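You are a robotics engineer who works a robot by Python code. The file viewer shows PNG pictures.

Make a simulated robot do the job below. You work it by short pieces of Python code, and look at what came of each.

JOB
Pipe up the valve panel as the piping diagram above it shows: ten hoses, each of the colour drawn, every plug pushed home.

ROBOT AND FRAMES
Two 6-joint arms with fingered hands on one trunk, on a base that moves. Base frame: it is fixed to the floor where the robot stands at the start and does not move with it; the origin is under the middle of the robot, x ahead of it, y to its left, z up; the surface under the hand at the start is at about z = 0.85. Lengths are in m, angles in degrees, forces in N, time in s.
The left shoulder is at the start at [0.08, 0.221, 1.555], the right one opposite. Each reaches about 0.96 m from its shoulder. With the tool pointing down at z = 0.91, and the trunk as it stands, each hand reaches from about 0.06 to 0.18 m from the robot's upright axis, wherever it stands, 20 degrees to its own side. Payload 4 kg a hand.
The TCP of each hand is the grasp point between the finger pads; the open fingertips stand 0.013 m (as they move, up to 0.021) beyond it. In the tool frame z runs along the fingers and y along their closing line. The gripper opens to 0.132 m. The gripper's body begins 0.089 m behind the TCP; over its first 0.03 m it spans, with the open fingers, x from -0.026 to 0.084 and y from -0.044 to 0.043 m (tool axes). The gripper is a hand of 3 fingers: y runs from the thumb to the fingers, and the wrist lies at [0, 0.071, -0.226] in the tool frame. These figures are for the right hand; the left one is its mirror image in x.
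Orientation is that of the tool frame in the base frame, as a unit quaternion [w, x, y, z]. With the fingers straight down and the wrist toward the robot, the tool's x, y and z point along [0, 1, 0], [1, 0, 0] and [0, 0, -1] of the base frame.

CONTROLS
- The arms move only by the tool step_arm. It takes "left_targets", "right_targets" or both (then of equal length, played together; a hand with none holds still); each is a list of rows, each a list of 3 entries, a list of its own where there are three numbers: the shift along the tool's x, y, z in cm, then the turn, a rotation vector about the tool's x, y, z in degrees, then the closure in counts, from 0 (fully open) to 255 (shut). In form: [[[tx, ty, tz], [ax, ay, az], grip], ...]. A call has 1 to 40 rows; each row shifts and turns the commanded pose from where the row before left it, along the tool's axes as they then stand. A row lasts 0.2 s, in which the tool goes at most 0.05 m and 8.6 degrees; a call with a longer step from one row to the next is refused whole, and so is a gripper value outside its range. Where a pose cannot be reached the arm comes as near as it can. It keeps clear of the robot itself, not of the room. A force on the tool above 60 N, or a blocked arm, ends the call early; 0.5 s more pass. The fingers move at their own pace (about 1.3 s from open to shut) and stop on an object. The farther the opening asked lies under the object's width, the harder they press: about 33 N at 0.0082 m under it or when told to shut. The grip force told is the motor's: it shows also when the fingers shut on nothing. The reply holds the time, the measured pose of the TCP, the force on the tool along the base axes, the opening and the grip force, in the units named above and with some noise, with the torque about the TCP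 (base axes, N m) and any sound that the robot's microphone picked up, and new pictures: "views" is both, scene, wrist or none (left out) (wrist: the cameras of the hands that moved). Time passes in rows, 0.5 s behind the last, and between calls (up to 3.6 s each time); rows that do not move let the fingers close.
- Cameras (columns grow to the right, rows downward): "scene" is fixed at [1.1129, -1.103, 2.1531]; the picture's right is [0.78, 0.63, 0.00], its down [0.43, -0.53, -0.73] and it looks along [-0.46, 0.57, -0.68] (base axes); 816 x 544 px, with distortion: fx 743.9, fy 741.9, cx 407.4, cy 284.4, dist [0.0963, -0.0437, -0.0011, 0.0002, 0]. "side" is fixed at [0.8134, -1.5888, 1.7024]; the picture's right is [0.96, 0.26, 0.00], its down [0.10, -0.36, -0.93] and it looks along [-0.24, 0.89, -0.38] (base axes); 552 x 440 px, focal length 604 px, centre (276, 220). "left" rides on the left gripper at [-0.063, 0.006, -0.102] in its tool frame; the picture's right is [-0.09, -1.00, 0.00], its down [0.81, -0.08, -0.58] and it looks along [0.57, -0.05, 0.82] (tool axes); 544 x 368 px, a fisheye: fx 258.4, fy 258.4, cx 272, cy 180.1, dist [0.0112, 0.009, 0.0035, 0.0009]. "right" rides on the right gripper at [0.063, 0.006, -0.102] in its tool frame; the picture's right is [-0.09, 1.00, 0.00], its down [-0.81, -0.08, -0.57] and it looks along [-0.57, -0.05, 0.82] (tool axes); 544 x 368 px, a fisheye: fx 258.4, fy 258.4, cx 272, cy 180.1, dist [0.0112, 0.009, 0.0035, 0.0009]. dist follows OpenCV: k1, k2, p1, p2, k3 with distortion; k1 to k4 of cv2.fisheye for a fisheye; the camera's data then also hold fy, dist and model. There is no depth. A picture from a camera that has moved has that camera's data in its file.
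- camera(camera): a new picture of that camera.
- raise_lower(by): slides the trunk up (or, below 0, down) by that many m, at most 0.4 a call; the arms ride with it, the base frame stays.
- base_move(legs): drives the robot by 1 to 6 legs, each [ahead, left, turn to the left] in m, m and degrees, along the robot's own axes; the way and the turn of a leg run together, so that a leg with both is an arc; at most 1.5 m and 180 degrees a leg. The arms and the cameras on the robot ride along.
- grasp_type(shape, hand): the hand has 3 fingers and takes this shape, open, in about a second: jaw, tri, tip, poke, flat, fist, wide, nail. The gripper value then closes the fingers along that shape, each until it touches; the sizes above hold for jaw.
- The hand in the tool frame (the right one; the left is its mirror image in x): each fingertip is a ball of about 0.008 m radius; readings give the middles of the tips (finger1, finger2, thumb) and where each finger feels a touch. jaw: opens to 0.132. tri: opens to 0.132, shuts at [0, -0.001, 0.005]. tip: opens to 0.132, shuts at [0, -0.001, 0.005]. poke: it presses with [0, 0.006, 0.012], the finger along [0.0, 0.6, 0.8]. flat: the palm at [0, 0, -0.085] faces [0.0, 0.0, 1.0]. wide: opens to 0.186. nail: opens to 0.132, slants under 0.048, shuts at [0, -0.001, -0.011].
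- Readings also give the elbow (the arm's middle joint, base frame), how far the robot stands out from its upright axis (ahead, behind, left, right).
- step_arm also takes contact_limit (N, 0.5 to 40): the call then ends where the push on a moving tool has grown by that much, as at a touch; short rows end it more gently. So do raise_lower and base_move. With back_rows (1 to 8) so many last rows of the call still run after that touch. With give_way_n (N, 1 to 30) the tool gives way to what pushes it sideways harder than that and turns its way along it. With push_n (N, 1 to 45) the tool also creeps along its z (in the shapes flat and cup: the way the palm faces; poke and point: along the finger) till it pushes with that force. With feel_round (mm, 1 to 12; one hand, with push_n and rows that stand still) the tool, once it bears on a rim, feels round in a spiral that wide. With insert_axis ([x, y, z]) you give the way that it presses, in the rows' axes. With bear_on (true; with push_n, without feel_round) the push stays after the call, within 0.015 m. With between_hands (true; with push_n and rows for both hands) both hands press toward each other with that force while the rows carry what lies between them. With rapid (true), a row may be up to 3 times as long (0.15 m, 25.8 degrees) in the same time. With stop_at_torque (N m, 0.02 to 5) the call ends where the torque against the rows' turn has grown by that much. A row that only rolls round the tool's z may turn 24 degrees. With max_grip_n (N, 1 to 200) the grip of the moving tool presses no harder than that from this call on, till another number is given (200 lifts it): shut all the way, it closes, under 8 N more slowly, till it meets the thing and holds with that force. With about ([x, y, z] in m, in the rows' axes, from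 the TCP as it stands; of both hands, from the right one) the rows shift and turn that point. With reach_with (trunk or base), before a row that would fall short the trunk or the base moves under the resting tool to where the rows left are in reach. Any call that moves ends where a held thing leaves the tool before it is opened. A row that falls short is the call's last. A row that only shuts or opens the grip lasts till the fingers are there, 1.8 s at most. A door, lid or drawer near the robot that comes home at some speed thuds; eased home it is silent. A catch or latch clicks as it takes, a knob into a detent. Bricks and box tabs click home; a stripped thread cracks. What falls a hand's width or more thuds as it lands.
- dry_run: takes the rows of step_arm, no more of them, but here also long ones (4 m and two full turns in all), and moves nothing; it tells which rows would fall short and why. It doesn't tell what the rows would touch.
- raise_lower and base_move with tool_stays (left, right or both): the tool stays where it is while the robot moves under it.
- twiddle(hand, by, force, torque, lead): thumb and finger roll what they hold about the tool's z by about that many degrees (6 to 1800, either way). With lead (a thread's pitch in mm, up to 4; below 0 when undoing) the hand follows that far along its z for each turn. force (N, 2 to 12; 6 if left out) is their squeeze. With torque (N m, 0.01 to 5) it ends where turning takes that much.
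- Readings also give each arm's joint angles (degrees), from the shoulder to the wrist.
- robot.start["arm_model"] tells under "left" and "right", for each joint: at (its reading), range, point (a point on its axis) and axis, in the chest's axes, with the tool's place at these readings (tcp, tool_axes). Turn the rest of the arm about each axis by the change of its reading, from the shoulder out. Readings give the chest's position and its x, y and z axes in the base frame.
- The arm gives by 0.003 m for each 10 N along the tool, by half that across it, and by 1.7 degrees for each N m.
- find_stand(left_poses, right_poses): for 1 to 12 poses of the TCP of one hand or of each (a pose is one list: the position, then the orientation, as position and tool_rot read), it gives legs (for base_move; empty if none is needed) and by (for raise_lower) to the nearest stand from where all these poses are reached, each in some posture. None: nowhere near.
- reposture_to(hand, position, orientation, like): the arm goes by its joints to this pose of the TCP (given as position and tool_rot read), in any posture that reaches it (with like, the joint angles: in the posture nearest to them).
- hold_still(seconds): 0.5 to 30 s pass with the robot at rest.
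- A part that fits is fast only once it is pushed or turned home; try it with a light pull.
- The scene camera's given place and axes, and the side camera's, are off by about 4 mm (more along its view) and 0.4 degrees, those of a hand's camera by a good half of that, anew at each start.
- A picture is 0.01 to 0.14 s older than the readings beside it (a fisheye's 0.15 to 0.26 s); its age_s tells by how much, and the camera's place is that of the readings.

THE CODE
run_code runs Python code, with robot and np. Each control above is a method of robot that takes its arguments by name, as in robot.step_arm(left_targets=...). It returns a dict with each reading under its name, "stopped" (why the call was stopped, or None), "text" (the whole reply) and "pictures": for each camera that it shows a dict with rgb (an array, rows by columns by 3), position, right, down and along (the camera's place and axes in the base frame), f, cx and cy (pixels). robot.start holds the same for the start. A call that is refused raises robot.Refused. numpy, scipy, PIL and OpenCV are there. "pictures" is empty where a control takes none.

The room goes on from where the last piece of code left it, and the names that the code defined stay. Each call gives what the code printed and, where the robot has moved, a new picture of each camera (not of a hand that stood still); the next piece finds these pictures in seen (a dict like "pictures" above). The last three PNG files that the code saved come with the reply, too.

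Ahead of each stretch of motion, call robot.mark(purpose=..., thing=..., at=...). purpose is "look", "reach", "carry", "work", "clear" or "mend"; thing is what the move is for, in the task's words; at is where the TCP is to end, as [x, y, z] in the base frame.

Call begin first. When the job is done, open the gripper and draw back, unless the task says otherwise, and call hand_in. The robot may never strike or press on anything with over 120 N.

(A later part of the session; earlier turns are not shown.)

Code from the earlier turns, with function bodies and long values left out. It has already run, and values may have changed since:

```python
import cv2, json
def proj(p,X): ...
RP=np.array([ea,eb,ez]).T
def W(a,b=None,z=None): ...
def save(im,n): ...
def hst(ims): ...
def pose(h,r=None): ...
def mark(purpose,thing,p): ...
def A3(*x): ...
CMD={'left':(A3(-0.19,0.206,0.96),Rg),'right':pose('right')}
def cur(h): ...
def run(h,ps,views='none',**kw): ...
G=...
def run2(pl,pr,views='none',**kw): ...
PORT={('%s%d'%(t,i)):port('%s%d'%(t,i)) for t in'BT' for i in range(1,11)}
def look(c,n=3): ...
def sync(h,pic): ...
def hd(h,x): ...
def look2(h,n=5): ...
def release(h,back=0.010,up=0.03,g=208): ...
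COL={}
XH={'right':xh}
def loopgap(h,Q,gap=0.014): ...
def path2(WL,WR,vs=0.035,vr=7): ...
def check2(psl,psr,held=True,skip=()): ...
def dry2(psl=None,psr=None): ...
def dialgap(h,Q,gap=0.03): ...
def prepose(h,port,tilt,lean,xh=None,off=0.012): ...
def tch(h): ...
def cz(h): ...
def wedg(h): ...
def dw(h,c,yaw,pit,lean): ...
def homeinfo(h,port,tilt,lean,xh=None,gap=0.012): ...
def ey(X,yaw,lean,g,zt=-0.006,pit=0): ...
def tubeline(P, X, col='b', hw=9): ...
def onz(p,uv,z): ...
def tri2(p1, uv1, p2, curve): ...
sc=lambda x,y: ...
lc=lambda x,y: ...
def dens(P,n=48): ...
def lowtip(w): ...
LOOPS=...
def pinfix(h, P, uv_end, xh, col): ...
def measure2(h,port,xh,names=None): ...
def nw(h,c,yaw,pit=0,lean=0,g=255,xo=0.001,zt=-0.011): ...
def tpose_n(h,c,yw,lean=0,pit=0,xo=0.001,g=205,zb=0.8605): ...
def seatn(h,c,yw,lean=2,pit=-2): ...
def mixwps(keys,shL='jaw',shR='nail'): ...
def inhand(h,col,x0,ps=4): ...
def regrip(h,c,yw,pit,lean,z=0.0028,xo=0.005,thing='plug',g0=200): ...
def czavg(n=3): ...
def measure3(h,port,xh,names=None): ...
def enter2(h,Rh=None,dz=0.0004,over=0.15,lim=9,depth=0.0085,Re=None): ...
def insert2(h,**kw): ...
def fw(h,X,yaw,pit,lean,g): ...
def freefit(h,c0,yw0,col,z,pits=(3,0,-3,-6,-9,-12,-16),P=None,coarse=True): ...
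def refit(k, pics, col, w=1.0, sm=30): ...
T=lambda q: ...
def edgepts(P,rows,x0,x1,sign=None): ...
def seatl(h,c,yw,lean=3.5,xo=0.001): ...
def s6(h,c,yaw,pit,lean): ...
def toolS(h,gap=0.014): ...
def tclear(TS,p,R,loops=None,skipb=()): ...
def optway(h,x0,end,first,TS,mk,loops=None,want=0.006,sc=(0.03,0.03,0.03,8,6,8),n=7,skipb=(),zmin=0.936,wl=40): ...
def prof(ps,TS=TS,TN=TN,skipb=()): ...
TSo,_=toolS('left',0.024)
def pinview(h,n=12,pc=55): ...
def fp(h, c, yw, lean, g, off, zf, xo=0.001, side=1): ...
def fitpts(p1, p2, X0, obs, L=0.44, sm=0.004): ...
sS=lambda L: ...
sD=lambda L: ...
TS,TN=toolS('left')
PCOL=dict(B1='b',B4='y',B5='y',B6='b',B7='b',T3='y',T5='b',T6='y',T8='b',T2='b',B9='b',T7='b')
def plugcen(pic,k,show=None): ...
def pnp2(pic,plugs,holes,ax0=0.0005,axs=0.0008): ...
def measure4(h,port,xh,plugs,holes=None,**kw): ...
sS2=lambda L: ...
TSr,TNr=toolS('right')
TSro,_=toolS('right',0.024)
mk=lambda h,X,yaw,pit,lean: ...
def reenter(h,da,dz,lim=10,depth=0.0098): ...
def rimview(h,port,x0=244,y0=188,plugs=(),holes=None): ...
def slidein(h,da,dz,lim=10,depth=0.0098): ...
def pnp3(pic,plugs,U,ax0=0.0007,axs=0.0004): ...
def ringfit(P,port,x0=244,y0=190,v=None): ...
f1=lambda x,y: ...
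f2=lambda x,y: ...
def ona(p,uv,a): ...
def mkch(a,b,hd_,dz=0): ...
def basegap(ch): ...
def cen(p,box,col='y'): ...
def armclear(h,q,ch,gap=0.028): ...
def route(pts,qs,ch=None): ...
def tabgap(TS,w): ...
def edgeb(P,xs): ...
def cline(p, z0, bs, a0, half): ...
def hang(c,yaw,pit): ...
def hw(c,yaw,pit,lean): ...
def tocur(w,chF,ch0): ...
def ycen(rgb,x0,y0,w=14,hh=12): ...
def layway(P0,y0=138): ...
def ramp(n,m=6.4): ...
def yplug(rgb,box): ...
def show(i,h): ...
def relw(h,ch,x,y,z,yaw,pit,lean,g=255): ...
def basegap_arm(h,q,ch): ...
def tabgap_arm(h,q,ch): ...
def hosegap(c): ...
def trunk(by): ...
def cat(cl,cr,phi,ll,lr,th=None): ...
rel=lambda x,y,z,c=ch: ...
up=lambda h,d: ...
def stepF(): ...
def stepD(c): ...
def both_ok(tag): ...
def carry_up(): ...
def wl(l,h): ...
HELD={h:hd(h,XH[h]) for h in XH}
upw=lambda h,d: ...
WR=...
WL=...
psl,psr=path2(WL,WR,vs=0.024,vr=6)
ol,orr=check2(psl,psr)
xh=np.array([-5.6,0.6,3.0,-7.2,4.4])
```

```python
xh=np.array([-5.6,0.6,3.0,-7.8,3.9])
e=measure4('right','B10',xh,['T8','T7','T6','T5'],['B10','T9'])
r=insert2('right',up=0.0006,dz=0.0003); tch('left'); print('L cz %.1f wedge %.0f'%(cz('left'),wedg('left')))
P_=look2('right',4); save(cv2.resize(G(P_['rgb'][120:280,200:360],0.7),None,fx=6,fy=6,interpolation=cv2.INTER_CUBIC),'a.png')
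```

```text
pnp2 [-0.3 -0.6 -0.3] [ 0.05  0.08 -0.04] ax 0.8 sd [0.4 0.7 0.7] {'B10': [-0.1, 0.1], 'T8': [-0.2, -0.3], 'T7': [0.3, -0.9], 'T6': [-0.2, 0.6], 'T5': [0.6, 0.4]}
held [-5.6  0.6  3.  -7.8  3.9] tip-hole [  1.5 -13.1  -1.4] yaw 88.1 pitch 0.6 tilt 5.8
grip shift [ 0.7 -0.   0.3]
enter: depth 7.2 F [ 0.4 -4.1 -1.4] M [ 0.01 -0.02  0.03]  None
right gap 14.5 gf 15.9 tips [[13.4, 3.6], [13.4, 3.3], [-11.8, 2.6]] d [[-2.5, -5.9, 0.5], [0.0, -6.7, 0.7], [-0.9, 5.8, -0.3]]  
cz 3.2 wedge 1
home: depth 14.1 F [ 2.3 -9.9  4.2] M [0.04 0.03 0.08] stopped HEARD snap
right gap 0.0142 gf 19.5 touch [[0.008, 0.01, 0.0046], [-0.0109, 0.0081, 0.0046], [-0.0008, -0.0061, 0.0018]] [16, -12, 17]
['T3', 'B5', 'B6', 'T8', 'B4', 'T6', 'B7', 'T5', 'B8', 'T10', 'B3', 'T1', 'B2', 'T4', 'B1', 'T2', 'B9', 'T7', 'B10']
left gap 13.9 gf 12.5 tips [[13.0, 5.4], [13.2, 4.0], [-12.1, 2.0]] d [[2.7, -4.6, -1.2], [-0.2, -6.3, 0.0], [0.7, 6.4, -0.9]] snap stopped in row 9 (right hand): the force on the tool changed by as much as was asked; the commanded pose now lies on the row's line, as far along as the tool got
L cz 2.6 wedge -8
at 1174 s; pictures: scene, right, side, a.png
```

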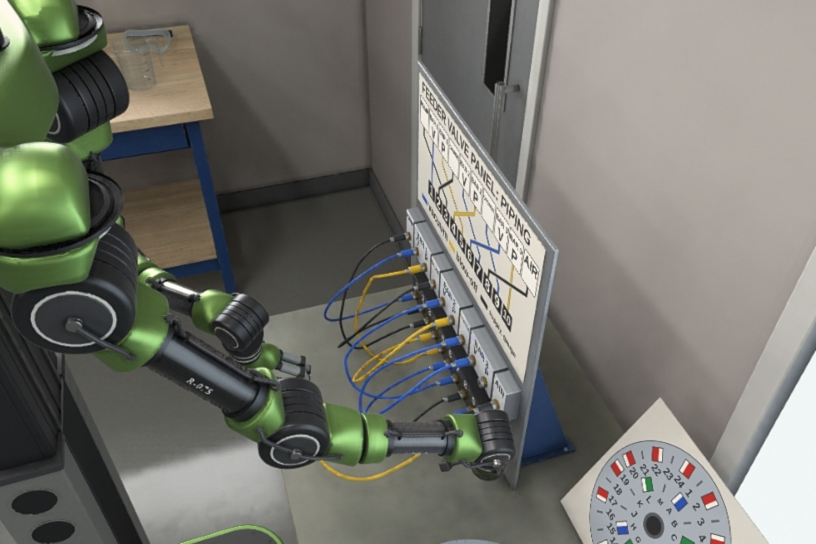

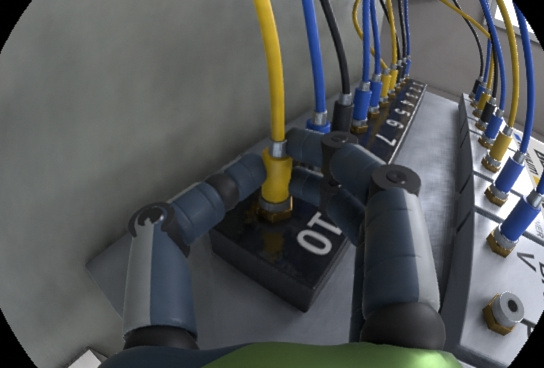

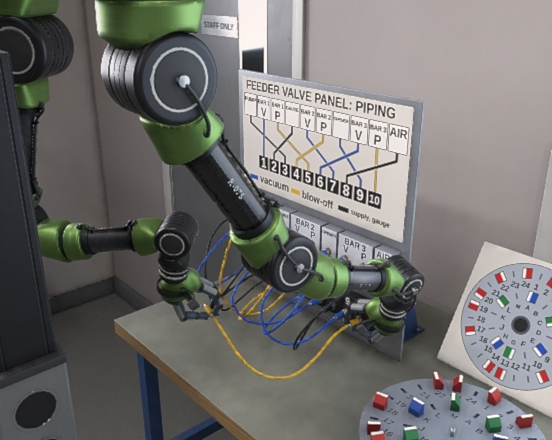

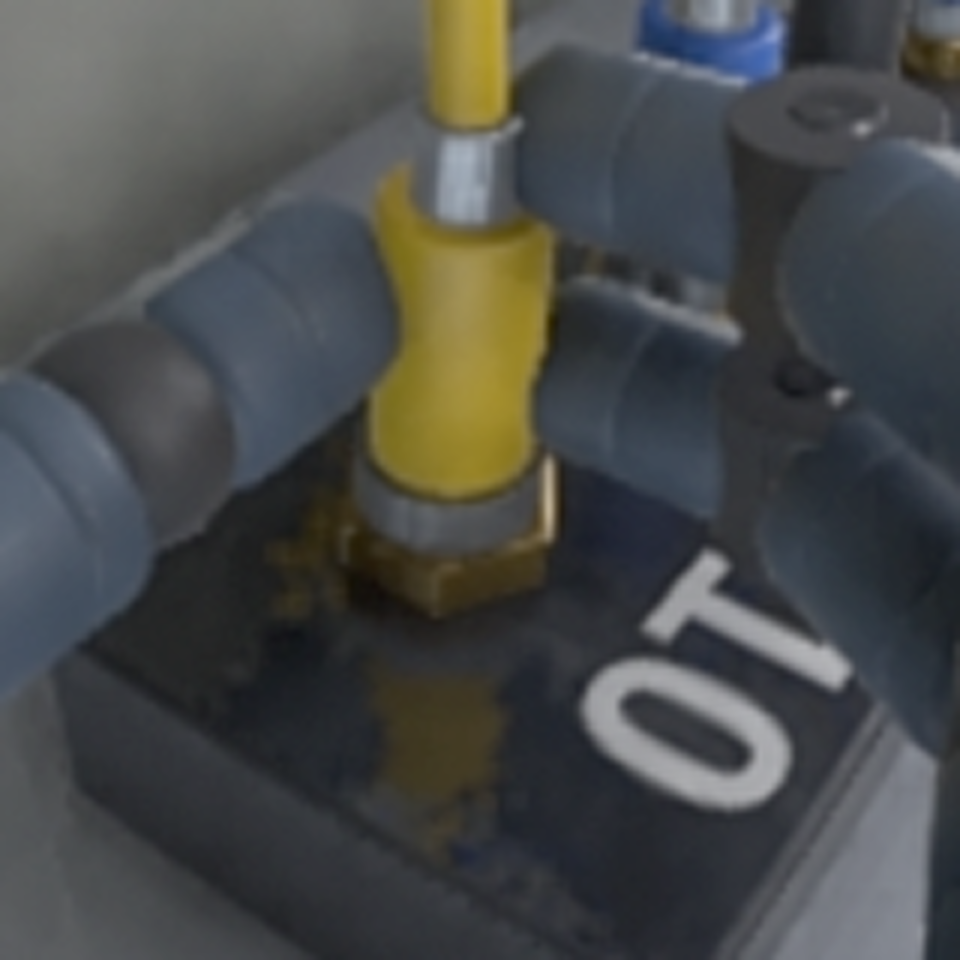

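```python
sync('left',look2('left',4))
xh,c,inf,im,P_=inhand('left','y',[5.7,1.0,2.0,-5.5,2]); save(im,'a.png'); XH['left']=xh.copy(); XH['left'][4]=np.clip(xh[4],0,5); HELD['left']=hd('left',XH['left'])
for ln in(6,9,12): print(ln,[homeinfo('left','T9',t_,ln,XH['left']) for t_ in(2,4)])
opR,outR=release('right',back=0.012,up=0.03,g=206)
WR=outR+[fw('right',(0.262,-0.15,0.975),84,8,54,200),fw('right',(0.305,-0.255,1.01),62,9,47,196),fw('right',(0.345,-0.35,1.025),35,8,38,192),fw('right',(0.37,-0.41,1.025),15,6,32,190)]; WR+= [WR[-1]]*3
c0=cur('left')
WL=[c0,c0,dw('left',(0.025,-0.348,1.01),161,12,36),dw('left',(0.05,-0.342,1.025),153,13,37),dw('left',(0.095,-0.32,1.058),137,15,38),dw('left',(0.145,-0.275,1.09),118,15,35),dw('left',(0.178,-0.205,1.103),101,12,26),dw('left',(0.188,-0.135,1.09),92,7,14),prepose('left','T9',3,8)]
psl,psr=path2(WL,WR,vs=0.026,vr=6); ol,orr=check2(psl,psr,held=False); print(dialgap('right',orr['Q'],0.03)); prof(psl,TS,TN); prof(psr[:22],TSro,TNr)
dry2(psl,psr)
```

```text
left tool [ 5.4  0.8  2.  -5.3  0.5] bloom 0.02 rms 0.31 plug [ 0.0179 -0.3499  1.0073] yaw 167.9 pitch 8.6
6 [(14, (0.0092, 'finger', 'T8'), (0.02, 'finger', 'h8')), (14, (0.0084, 'finger', 'T8'), (0.019, 'finger', 'h8'))]
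9 [(14, (0.0071, 'finger', 'T8'), (0.019, 'finger', 'h8')), (14, (0.0065, 'finger', 'T8'), (0.018, 'finger', 'h8'))]
12 [(14, (0.0051, 'finger', 'T8'), (0.017, 'finger', 'h8')), (14, (0.0046, 'finger', 'T8'), (0.016, 'finger', 'h8'))]
left n 31 ikerr 0.0000 margin -2.5@25 [ -40.   22.   89.  -23. -117.  -51.] maxstep 10 clear 0.011 finger-T8@30 end [ -37.   42.   50.  -30. -106.  -62.]
right n 31 ikerr 0.0000 margin 14.8@20 [ 29. -37. 132. -10. -97. -45.] maxstep 7 clear 0.005 tip-B10@0 end [ 29. -37. 132. -10. -97. -45.]
arms ((np.float64(0.112), 'wrist', 'elbow'), 3) loops (0.013, 'finger', 'h8', 30, array([ 0.134, -0.079,  1.074])) (0.029, 'finger', 'h10', 5, array([ 0.237, -0.173,  1.055]))
left row max 2.4 cm 5.5 deg; right row max 2.4 cm 7.0 deg; 
(0.051, 'finger', 7)
94tip/h5 s138 | 94tip/h5 s138 | 94tip/h5 s138 | 95tip/h5 s139 | 96tip/h5 s140 | 97fin/h7 s142 | 95fin/h7 s144 | 93fin/h7 s146 | 91fin/h7 s149 | 89tip/h7 s152 | 86tip/h7 s156 | 83tip/h7 s160 | 79tip/h7 s165 | 74tip/h7 s171 | 71tip/h7 s177 | 69tip/h7 s183 | 68tip/h7 s190 | 69tip/h7 s198 | 69tip/h7 s203 | 69tip/h7 s191 | 70fin/h7 s180 | 72fin/h7 s165 | 74fin/h7 s149 | 67tip/h10 s132 | 57tip/h10 s111 | 47tip/h10 s89 | 38tip/h10 s67 | 30fin/h8 s48 | 20fin/h8 s29 | 15fin/h8 s15 | 13fin/h8 s11
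32tip/h7 s5 | 36han/h10 s15 | 36fin/h10 s29 | 32fin/h10 s38 | 28fin/h10 s39 | 27fin/h10 s39 | 28fin/h10 s40 | 30fin/h10 s40 | 36fin/h10 s39 | 45fin/h10 s38 | 59tip/h10 s37 | 73tip/h10 s37 | 88tip/h10 s39 | 104tip/h10 s43 | 119tip/h10 s48 | 134tip/h10 s53 | 149tip/h10 s57 | 166fin/h10 s65 | 184fin/h10 s71 | 199fin/h10 s76 | 205fin/h10 s80 | 205fin/h10 s80
dry: left hand would fall short: row 23, 24, 25, 26, 27 (row 23: joint 5 at its end (1 is at the shoulder); short by 0.012 m and 3.0 degrees; another posture of the arm reaches the last pose; with reach_with the robot looks for a place from which the rows are in reach)
right hand would fall short: row 15, 16, 17, 18, 19, 20, 21 (row 15: the arm would meet the robot's body; short by 0.016 m and 5.0 degrees; no clear posture reaches the last pose from here; it does with the base 0.071 m ahead and 0.071 to the left; it does with the tool turned by [-3.0, -12.0, -8.0] degrees about the base axes; with reach_with the robot looks for a place from which the rows are in reach)
left fingertips at the last pose, as now bent (base frame): [[0.643, -0.385, 1.071], [0.658, -0.366, 1.074], [0.631, -0.36, 1.071]]
right fingertips at the last pose, as now bent (base frame): [[0.607, -0.72, 1.029], [0.63, -0.
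at 1174 s; pictures: scene, side, a.png
```

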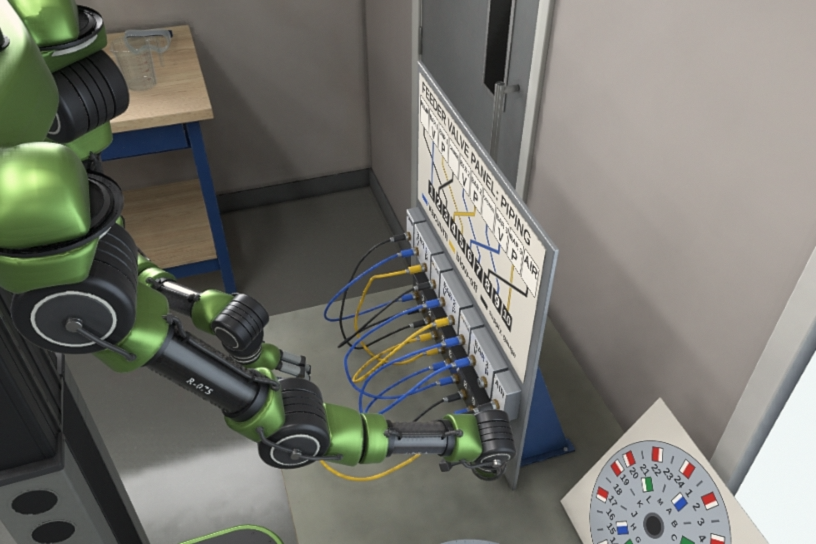

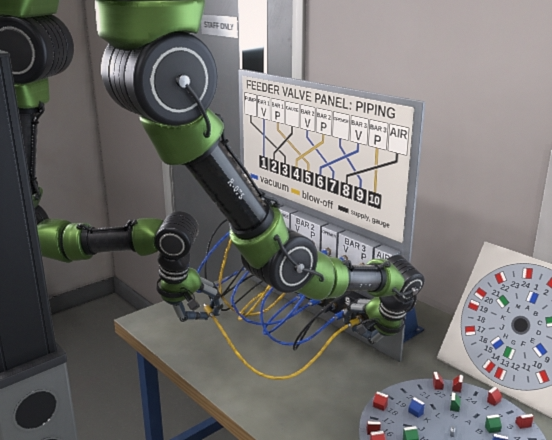

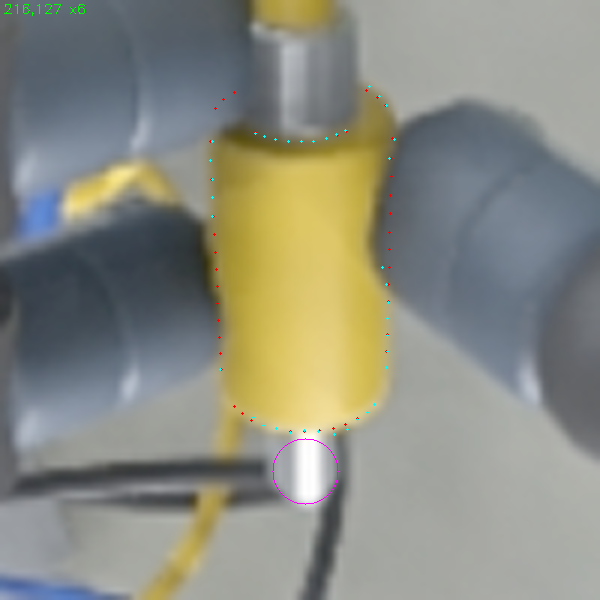

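```python
opR,outR=release('right',back=0.012,up=0.03,g=206)
WR=outR+[fw('right',(0.262,-0.15,0.972),82,8,52,200),fw('right',(0.295,-0.25,0.995),58,10,40,196),fw('right',(0.315,-0.335,1.005),28,9,31,192),fw('right',(0.325,-0.385,1.005),5,6,28,190)]; WR+= [WR[-1]]*3
c0=cur('left')
WL=[c0,c0,dw('left',(0.025,-0.348,1.009),161,12,36),dw('left',(0.05,-0.34,1.02),153,14,37),dw('left',(0.095,-0.318,1.046),136,16,39),dw('left',(0.143,-0.272,1.07),116,18,37),dw('left',(0.175,-0.205,1.08),100,17,29),dw('left',(0.187,-0.135,1.079),92,10,17),prepose('left','T9',2.5,8)]
psl,psr=path2(WL,WR,vs=0.026,vr=6); ol,orr=check2(psl,psr,held=False); print(dialgap('right',orr['Q'],0.03)); prof(psl[14:],TS,TN); prof(psr[:14],TSro,TNr)
okT=dry2(psl,psr); print(np.round(ol['m'],0))
```

```text
left n 32 ikerr 0.0000 margin 3.7@27 [ -40.   23.   83.  -24. -111.  -53.] maxstep 11 clear 0.011 finger-T8@31 end [ -37.   43.   50.  -30. -106.  -62.]
right n 32 ikerr 0.0000 margin 9.5@22 [   5.  -33.  127.   -8. -105.  -11.] maxstep 8 clear 0.005 tip-B10@0 end [   5.  -33.  127.   -8. -105.  -11.]
arms ((np.float64(0.077), 'wrist', 'wrist'), 22) loops (0.013, 'finger', 'h8', 31, array([ 0.134, -0.079,  1.074])) (0.029, 'finger', 'h10', 5, array([ 0.237, -0.173,  1.055]))
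left row max 2.5 cm 5.3 deg; right row max 2.4 cm 7.0 deg; 
(0.053, 'finger', 7)
68tip/h7 s165 | 64tip/h7 s170 | 61tip/h7 s174 | 59tip/h7 s179 | 59tip/h7 s185 | 57tip/h7 s190 | 53tip/h7 s190 | 51fin/h7 s178 | 51fin/h7 s164 | 51fin/h7 s147 | 50fin/h7 s129 | 42tip/h10 s110 | 35tip/h10 s87 | 28fin/h8 s66 | 21fin/h8 s47 | 16fin/h8 s26 | 13fin/h8 s14 | 13fin/h8 s11
32tip/h7 s5 | 36han/h10 s16 | 36fin/h10 s28 | 32fin/h10 s38 | 29fin/h10 s40 | 26fin/h10 s40 | 27fin/h10 s42 | 28fin/h10 s42 | 31fin/h10 s42 | 37fin/h10 s43 | 45fin/h10 s43 | 55fin/h10 s43 | 65fin/h10 s45 | 75fin/h10 s48
dry: every row is in reach
[6. 6. 6. 6. 6. 6. 6. 6. 6. 6. 6. 6. 6. 6. 6. 7. 7. 7. 7. 8. 8. 8. 8. 8. 7. 6. 5. 4. 4. 6. 8. 9.]
at 1174 s; pictures: scene, side
```

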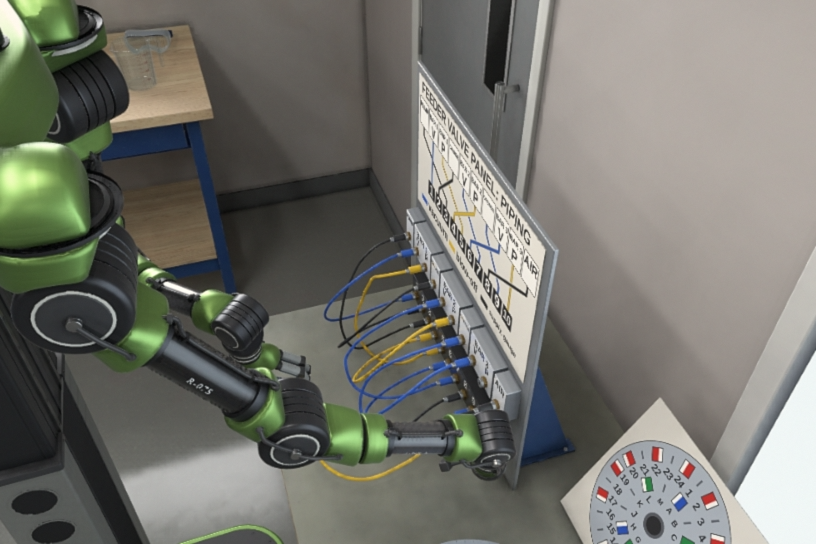

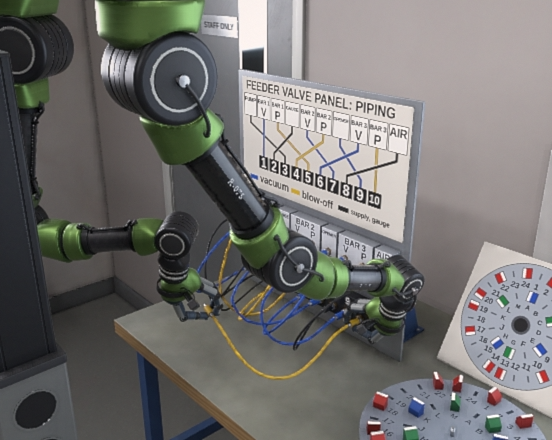

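```python
if okT:
    mark('clear','yellow hose, plug in port 10',psr[-1][0]); r=run('right',opR); tch('right')
    mark('carry','yellow hose to BAR 3 P',psl[-1][0]); r=run2(psl,psr,max_grip_n=13); print(r['stopped'],r.get('heard')); tch('left'); print('cz %.1f wedge %.0f'%(cz('left'),wedg('left')),np.array(r['left_contact_force'])@RP)
    xh,c,inf,im,P_=inhand('left','y',[5.4,0.8,2.0,-5.3,1]); save(hst([im,cv2.resize(G(P_['rgb'],0.7),None,fx=2,fy=2,interpolation=cv2.INTER_CUBIC)]),'b.png')
    print({k:np.round(proj(P_,W(PORT[k]))).tolist() for k in PORT})
```

```text
right gap 25.2 gf 0.1 tips [[20.3, 5.6], [20.5, 4.4], [-21.8, 3.6]] d [None, None, None]  
None None
left gap 13.9 gf 13.1 tips [[13.0, 5.4], [13.2, 4.0], [-12.1, 2.0]] d [[2.5, -5.3, -0.9], [-0.7, -5.6, -0.6], [0.8, 5.6, 0.9]]  
cz 3.4 wedge 1 [-0.0542  0.0841 -0.7   ]
left tool [ 4.9  1.3  2.  -4.8  3.8] bloom 0.93 rms 0.43 plug [ 0.1909 -0.0834  1.0736] yaw 88.9 pitch -1.1
{'B1': [561.0, 163.0], 'B2': [544.0, 159.0], 'B3': [524.0, 155.0], 'B4': [501.0, 150.0], 'B5': [475.0, 145.0], 'B6': [444.0, 140.0], 'B7': [410.0, 135.0], 'B8': [371.0, 130.0], 'B9': [329.0, 125.0], 'B10': [286.0, 122.0], 'T1': [645.0, 235.0], 'T2': [628.0, 236.0], 'T3': [608.0, 237.0], 'T4': [582.0, 237.0], 'T5': [549.0, 238.0], 'T6': [504.0, 238.0], 'T7': [444.0, 237.0], 'T8': [362.0, 233.0], 'T9': [267.0, 225.0], 'T10': [179.0, 214.0]}
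at 1183 s; pictures: scene, right, left, side, b.png
```

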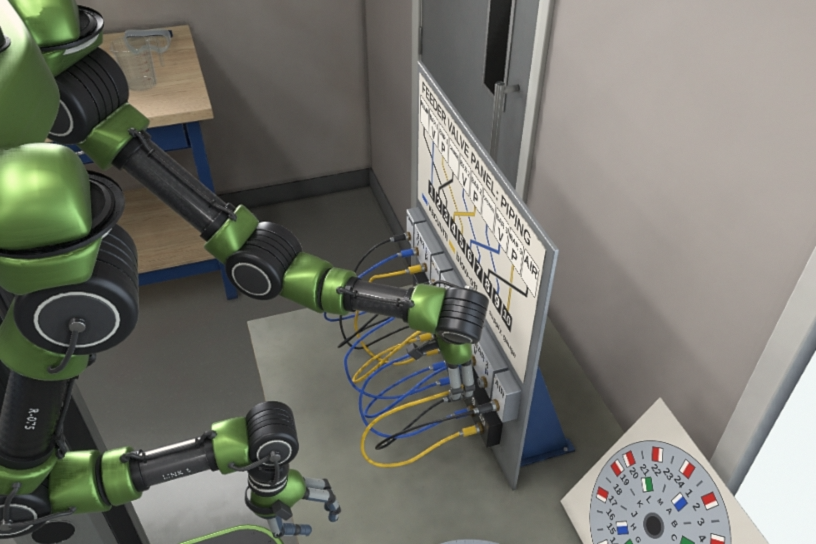

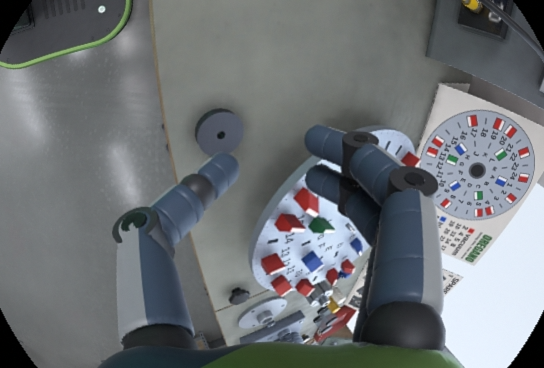

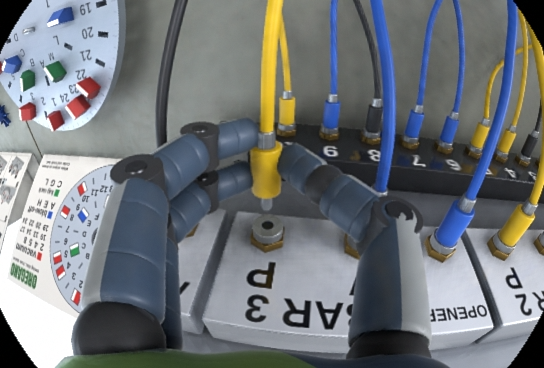

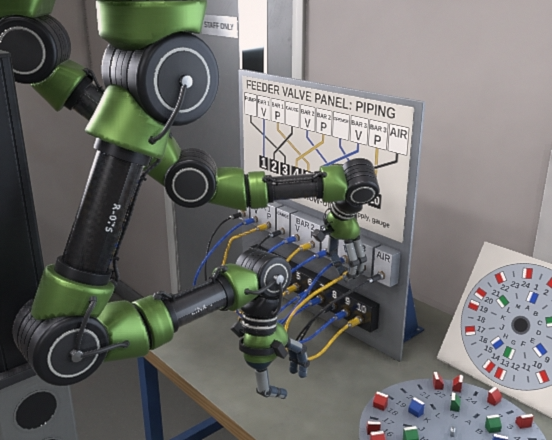

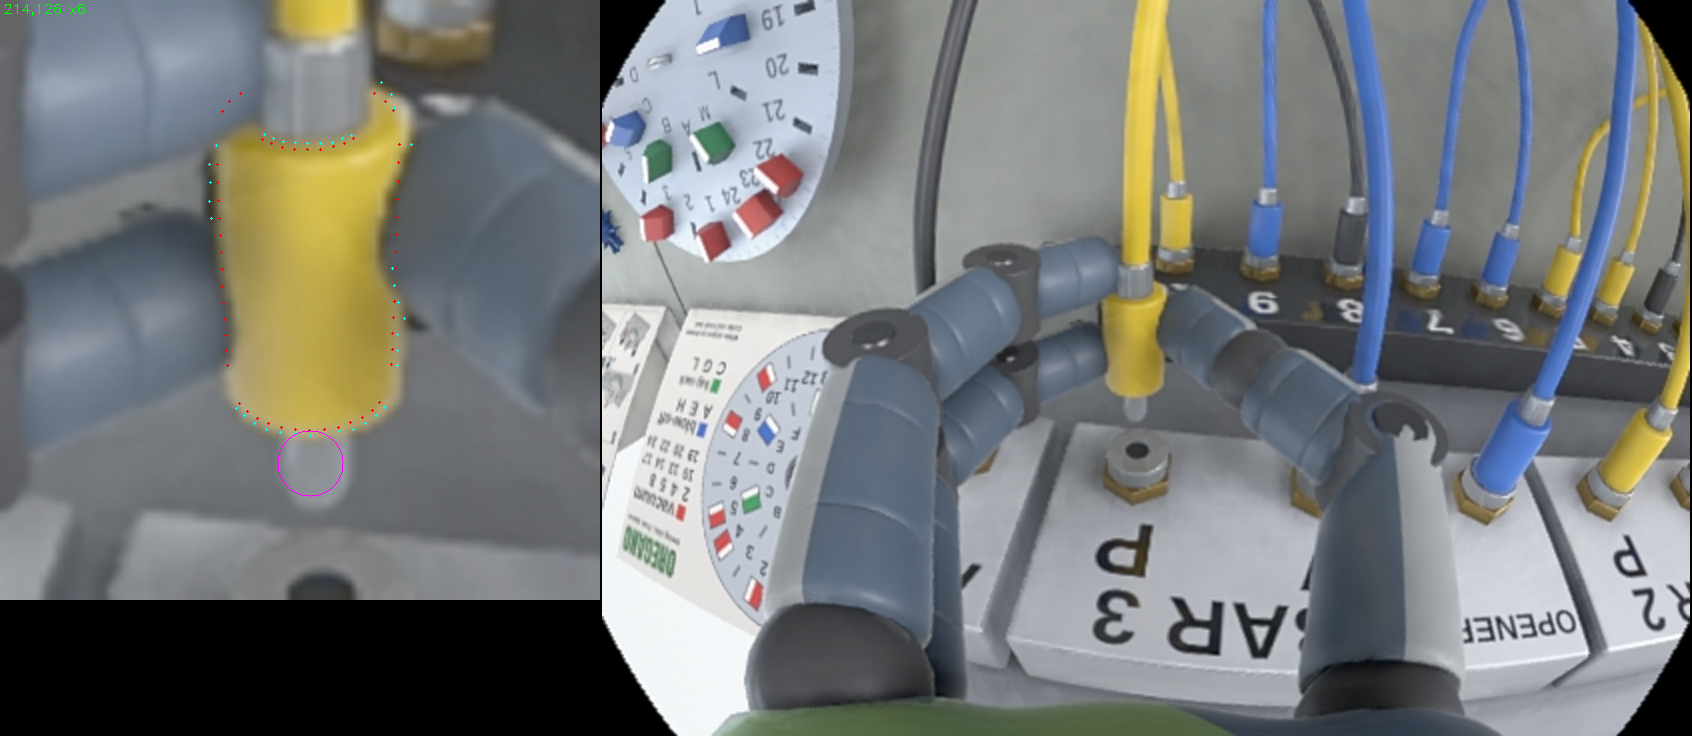

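```python
PCOL['B10']='y'
P_=look2('left',10)
for z0 in(1.0,2.0,3.0):
    b_=pinfix('left',P_,(267.0,210.2),[5.2,1.0,z0,-5.3,1],'y'); print(z0,np.round(b_[1],1),round(b_[0],2),b_[2]['bloom'],b_[2]['rms'],round(b_[3],2))
xh=np.array([5.4,1.0,2.2,-6.3,0.3])
e=measure4('left','T9',xh,['T7','T6','B10','B9','B7','B6','B5'],['T9']); P_=pinview('left',pc=92)
```

```text
1.0 [ 4.4  1.2  1.  -5.1  1.5] 0.18 0.26 0.49 -1.43
2.0 [ 5.2  1.2  2.  -5.2  0. ] 0.4 0.18 0.5 -1.29
3.0 [ 5.9  1.1  3.  -5.2  0. ] 0.08 0.39 0.5 -1.36
pnp2 [ 0.   1.5 -1.1] [ 0.03 -0.04 -0.11] ax 0.7 sd [0.4 0.5 0.4] {'T9': [0.2, 0.1], 'T7': [-0.3, -0.4], 'T6': [0.2, 0.1], 'B10': [-0.4, -0.1], 'B9': [-0.1, -0.5], 'B7': [-0.5, 0.3], 'B6': [0.1, -0.0], 'B5': [0.3, 0.5]}
held [ 5.4  1.   2.2 -6.3  0.3] tip-hole [  0.  -11.8  -0.9] yaw 90.7 pitch 2.1 tilt 2.5
pin crop origin 244 182 x12
at 1183 s; pictures: a.png, c.png
```

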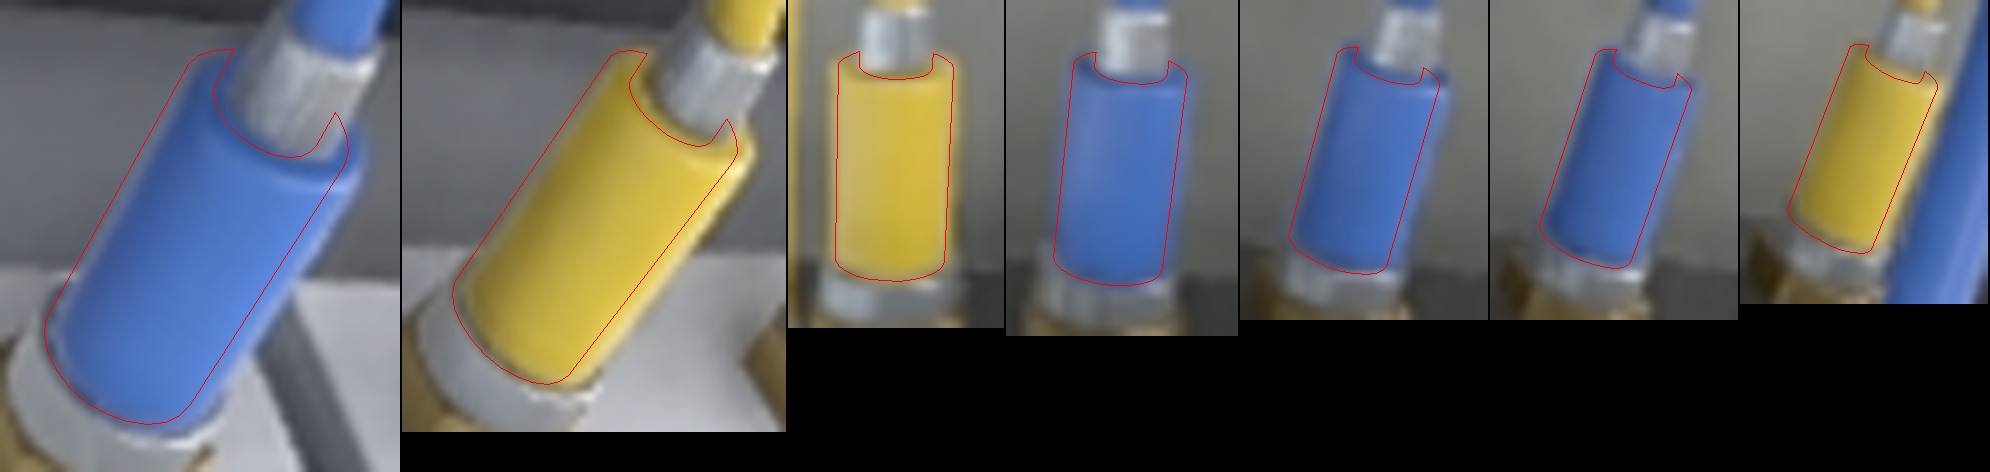

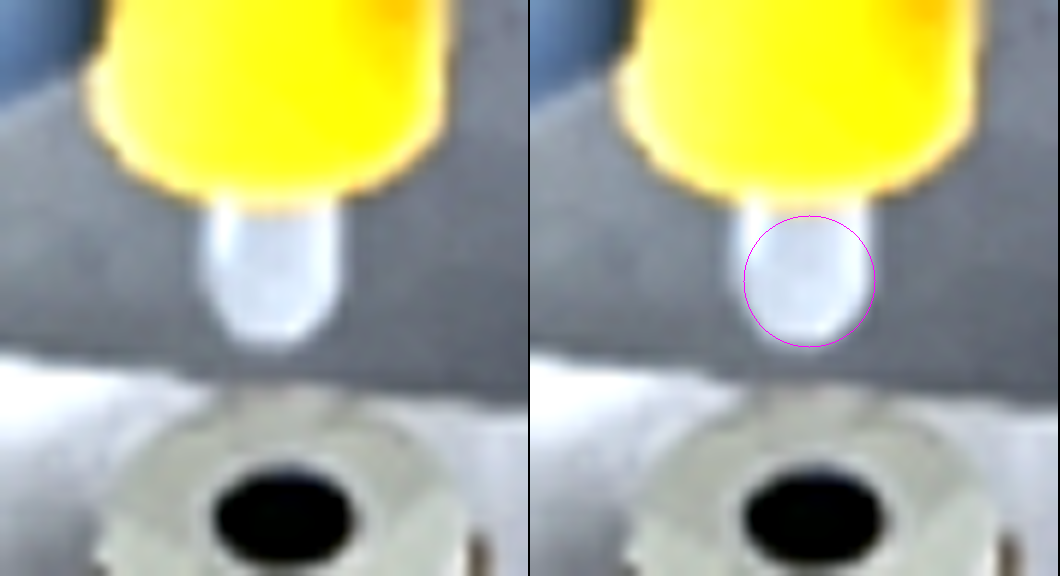

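```python
xh=np.array([5.4,1.0,2.2,-5.8,0.3])
e=measure4('left','T9',xh,['T7','T6','B10','B9','B7','B6','B5'],['T9'])
r=insert2('left',up=0.0004,dz=-0.0003)
P_=look2('left',4); save(cv2.resize(G(P_['rgb'][110:270,190:350],0.8),None,fx=6,fy=6,interpolation=cv2.INTER_CUBIC),'a.png')
```

```text
pnp2 [ 0.   1.5 -1.1] [ 0.03 -0.04 -0.11] ax 0.7 sd [0.4 0.5 0.4] {'T9': [0.2, 0.1], 'T7': [-0.3, -0.4], 'T6': [0.2, 0.1], 'B10': [-0.4, -0.1], 'B9': [-0.1, -0.5], 'B7': [-0.5, 0.3], 'B6': [0.1, -0.0], 'B5': [0.3, 0.5]}
held [ 5.4  1.   2.2 -5.8  0.3] tip-hole [  0.3 -11.8  -0.9] yaw 90.2 pitch 2.2 tilt 2.5
grip shift [-0.5  0.   1.2]
enter: depth 9.5 F [ 1.4 -5.9 -0.7] M [ 0.02 -0.03 -0.03]  None
left gap 12.9 gf 16.3 tips [[13.0, 5.4], [13.2, 4.0], [-11.1, 2.3]] d [[2.6, -3.8, -1.0], [-0.6, -5.2, -0.3], [0.1, 6.8, 0.5]]  
cz 3.4 wedge -2
home: depth 14.8 F [ -0.6 -10.3   2.4] M [-0.04 -0.01 -0.05] stopped HEARD snap
left gap 0.0134 gf 20.2 touch [[-0.0091, 0.0097, 0.0039], [0.0104, 0.0081, 0.0038], [0.0015, -0.0044, 0.0021]] [-24, -7, -2]
['T3', 'B5', 'B6', 'T8', 'B4', 'T6', 'B7', 'T5', 'B8', 'T10', 'B3', 'T1', 'B2', 'T4', 'B1', 'T2', 'B9', 'T7', 'B10', 'T9']
at 1188 s; pictures: scene, left, side, a.png
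```

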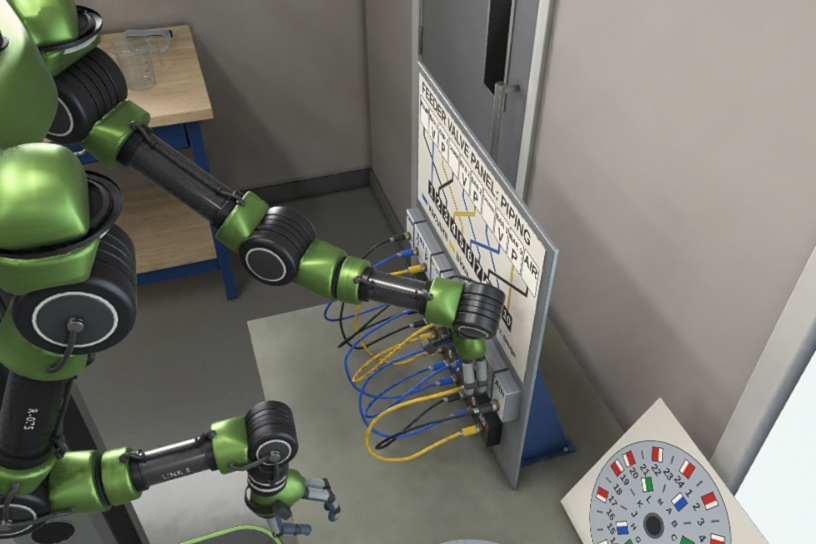

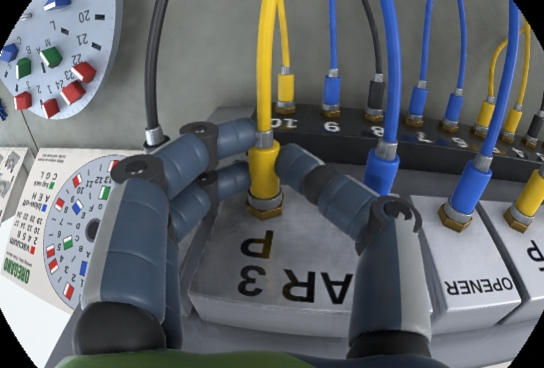

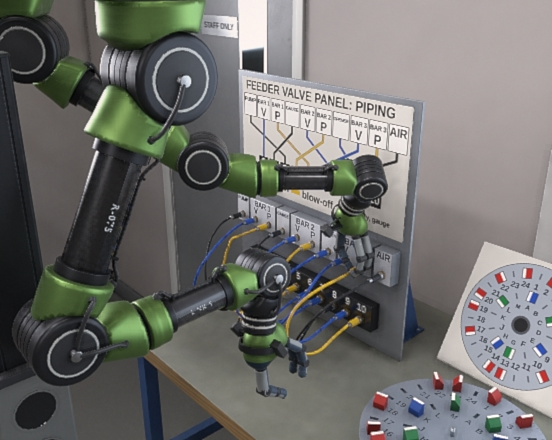

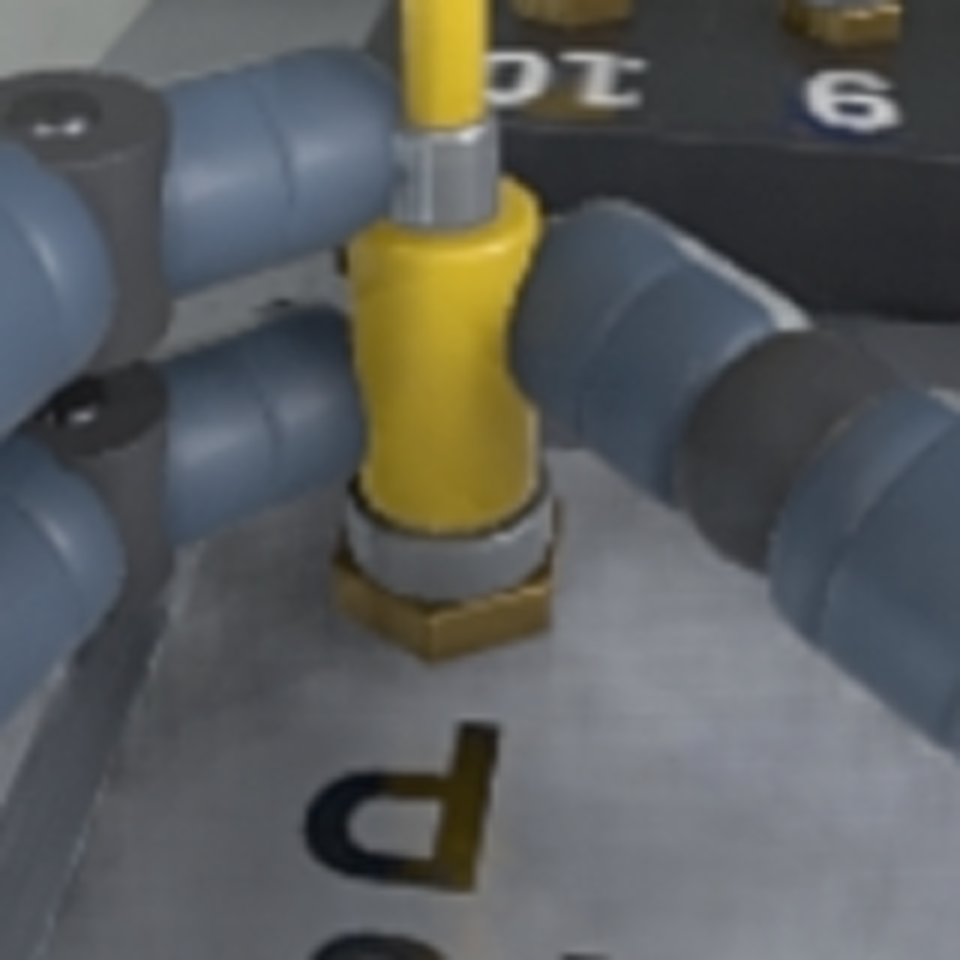

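```python
pts9=np.array([(0.193,-0.079,0.933),(0.2,-0.15,0.915),(0.205,-0.22,0.92),(0.2,-0.268,0.965),(0.19,-0.258,1.025),(0.188,-0.19,1.063),(0.19,-0.12,1.073),(0.19,-0.079,1.074)])
LOOPS['h9']=np.array([pts9[i]+(pts9[i+1]-pts9[i])*u for i in range(len(pts9)-1) for u in np.arange(0,1,0.2)])
opL,outL=release('left',back=0.012,up=0.028,g=210)
WL=outL+[fw('left',(0.172,-0.115,1.122),92,16,22,204),fw('left',(0.135,-0.195,1.135),98,29,32,190),fw('left',(0.06,-0.275,1.125),106,36,38,120),fw('left',(-0.03,-0.335,1.085),112,38,38,0)]
c0=cur('right'); WR=[c0,c0,c0,(c0[0],c0[1],150),(c0[0]+A3(0,-0.005,0.002),c0[1],70),(c0[0]+A3(0,-0.01,0.004),c0[1],0)]
psl,psr=path2(WL,WR,vs=0.03,vr=6); ol,orr=check2(psl,psr,held=False); prof(psl,TSo,TN); print(np.round(ol['m'],0),np.round(ol['Q'][-1]))
print(loopgap('left',ol['Q'][-6:],0.132),loopgap('right',orr['Q'][-2:],0.132),dialgap('right',orr['Q'][-2:],0.132)); okT=dry2(psl,psr)
```

```text
left n 19 ikerr 0.0000 margin 3.9@3 [ -36.   35.   69.  -29. -111.  -64.] maxstep 10 clear 0.004 tip-T9@0 end [-41. -38. 133. -35. -80. -25.]
right n 19 ikerr 0.0000 margin 9.3@0 [   4.  -32.  127.   -8. -106.  -10.] maxstep 1 clear 0.073 tip-dial@0 end [   4.  -34.  129.   -8. -105.  -10.]
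arms ((np.float64(0.125), 'wrist', 'wrist'), 9) loops (0.005, 'tip', 'h9', 0, array([ 0.19 , -0.087,  1.074])) (0.145, 'finger', 'h9', 0, array([ 0.198, -0.266,  0.977]))
left row max 2.9 cm 6.9 deg; right row max 0.2 cm 0.0 deg; 
8tip/h9 s4 | 19tip/h9 s16 | 25tip/h9 s23 | 30tip/h9 s30 | 34tip/h9 s35 | 38tip/h8 s44 | 46tip/h8 s59 | 56tip/h9 s81 | 66tip/h9 s105 | 66fin/h7 s126 | 68tip/h7 s144 | 71tip/h7 s161 | 80tip/h7 s179 | 93tip/h7 s194 | 107tip/h7 s207 | 116tip/h7 s218 | 115tip/h5 s227 | 116tip/h5 s219 | 117tip/h5 s215
[11.  7.  5.  4.  5.  6.  8. 10. 12. 14. 17. 19. 18. 16. 14. 13. 13. 13. 14.] [-41. -38. 133. -35. -80. -25.]
(0.084, 'tip', 'h5', 0, array([-0.037, -0.207,  1.019])) (0.123, 'tip', 'h9', 1, array([ 0.192, -0.26 ,  1.013])) (0.132, 'tip', 0)
dry: every row is in reach
at 1188 s; pictures: scene, side
```

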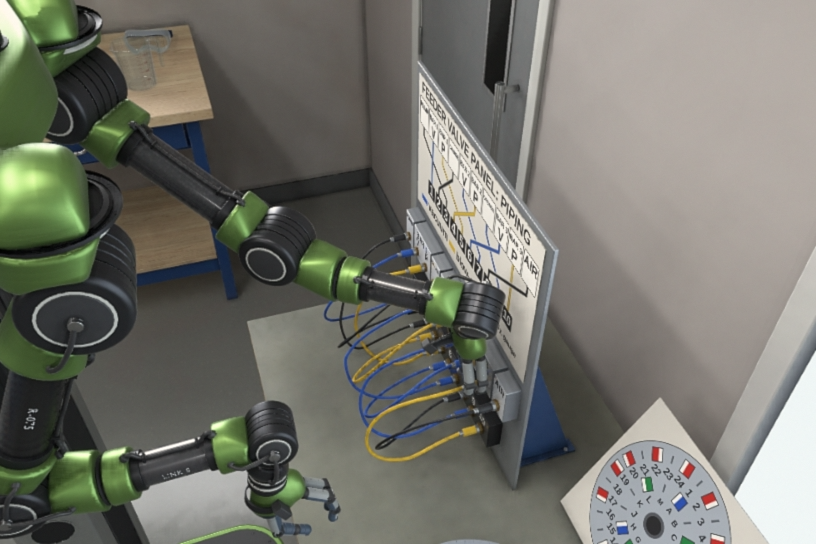

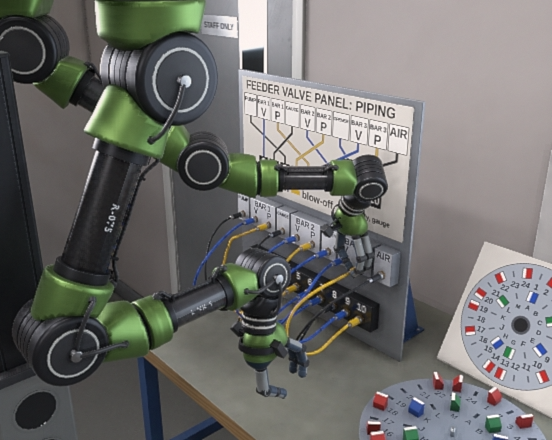

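```python
if okT:
    psr=[(c0[0],c0[1],w[2]) for w in psr]
    mark('clear','yellow hose, plug in BAR 3 P',psl[-1][0]); r=run('left',opL); tch('left')
    r=run2(psl,psr); print(r['stopped'],r.get('heard')); tch('left'); tch('right'); print(pose('left')[0],pose('right')[0])
    PLc=look2('left',8); S1=look('scene',6); D1=look('side',6)
    save(cv2.resize(G(PLc['rgb'],0.85),None,fx=3,fy=3,interpolation=cv2.INTER_CUBIC),'a.png')
    save(cv2.resize(S1['rgb'][190:490,300:540],None,fx=5,fy=5,interpolation=cv2.INTER_CUBIC),'b.png')
    save(cv2.resize(D1['rgb'][60:380,170:440],None,fx=5,fy=5,interpolation=cv2.INTER_CUBIC),'c.png')
```

```text
left gap 24.2 gf 0.1 tips [[19.7, 5.1], [19.3, 4.8], [-20.6, 3.8]] d [None, None, None]  
None None
left gap 132.1 gf 0.1 tips [[75.0, 5.6], [73.7, 5.0], [-74.5, 4.4]] d [None, None, None]  
right gap 132.3 gf 0.0 tips [[73.7, 6.7], [74.3, 5.9], [-75.0, 4.0]] d [None, None, None]  
[-0.0255 -0.3374  1.0825] [ 0.3219 -0.3872  1.0064]
at 1195 s; pictures: scene, right, left, side, a.png, b.png, c.png
```

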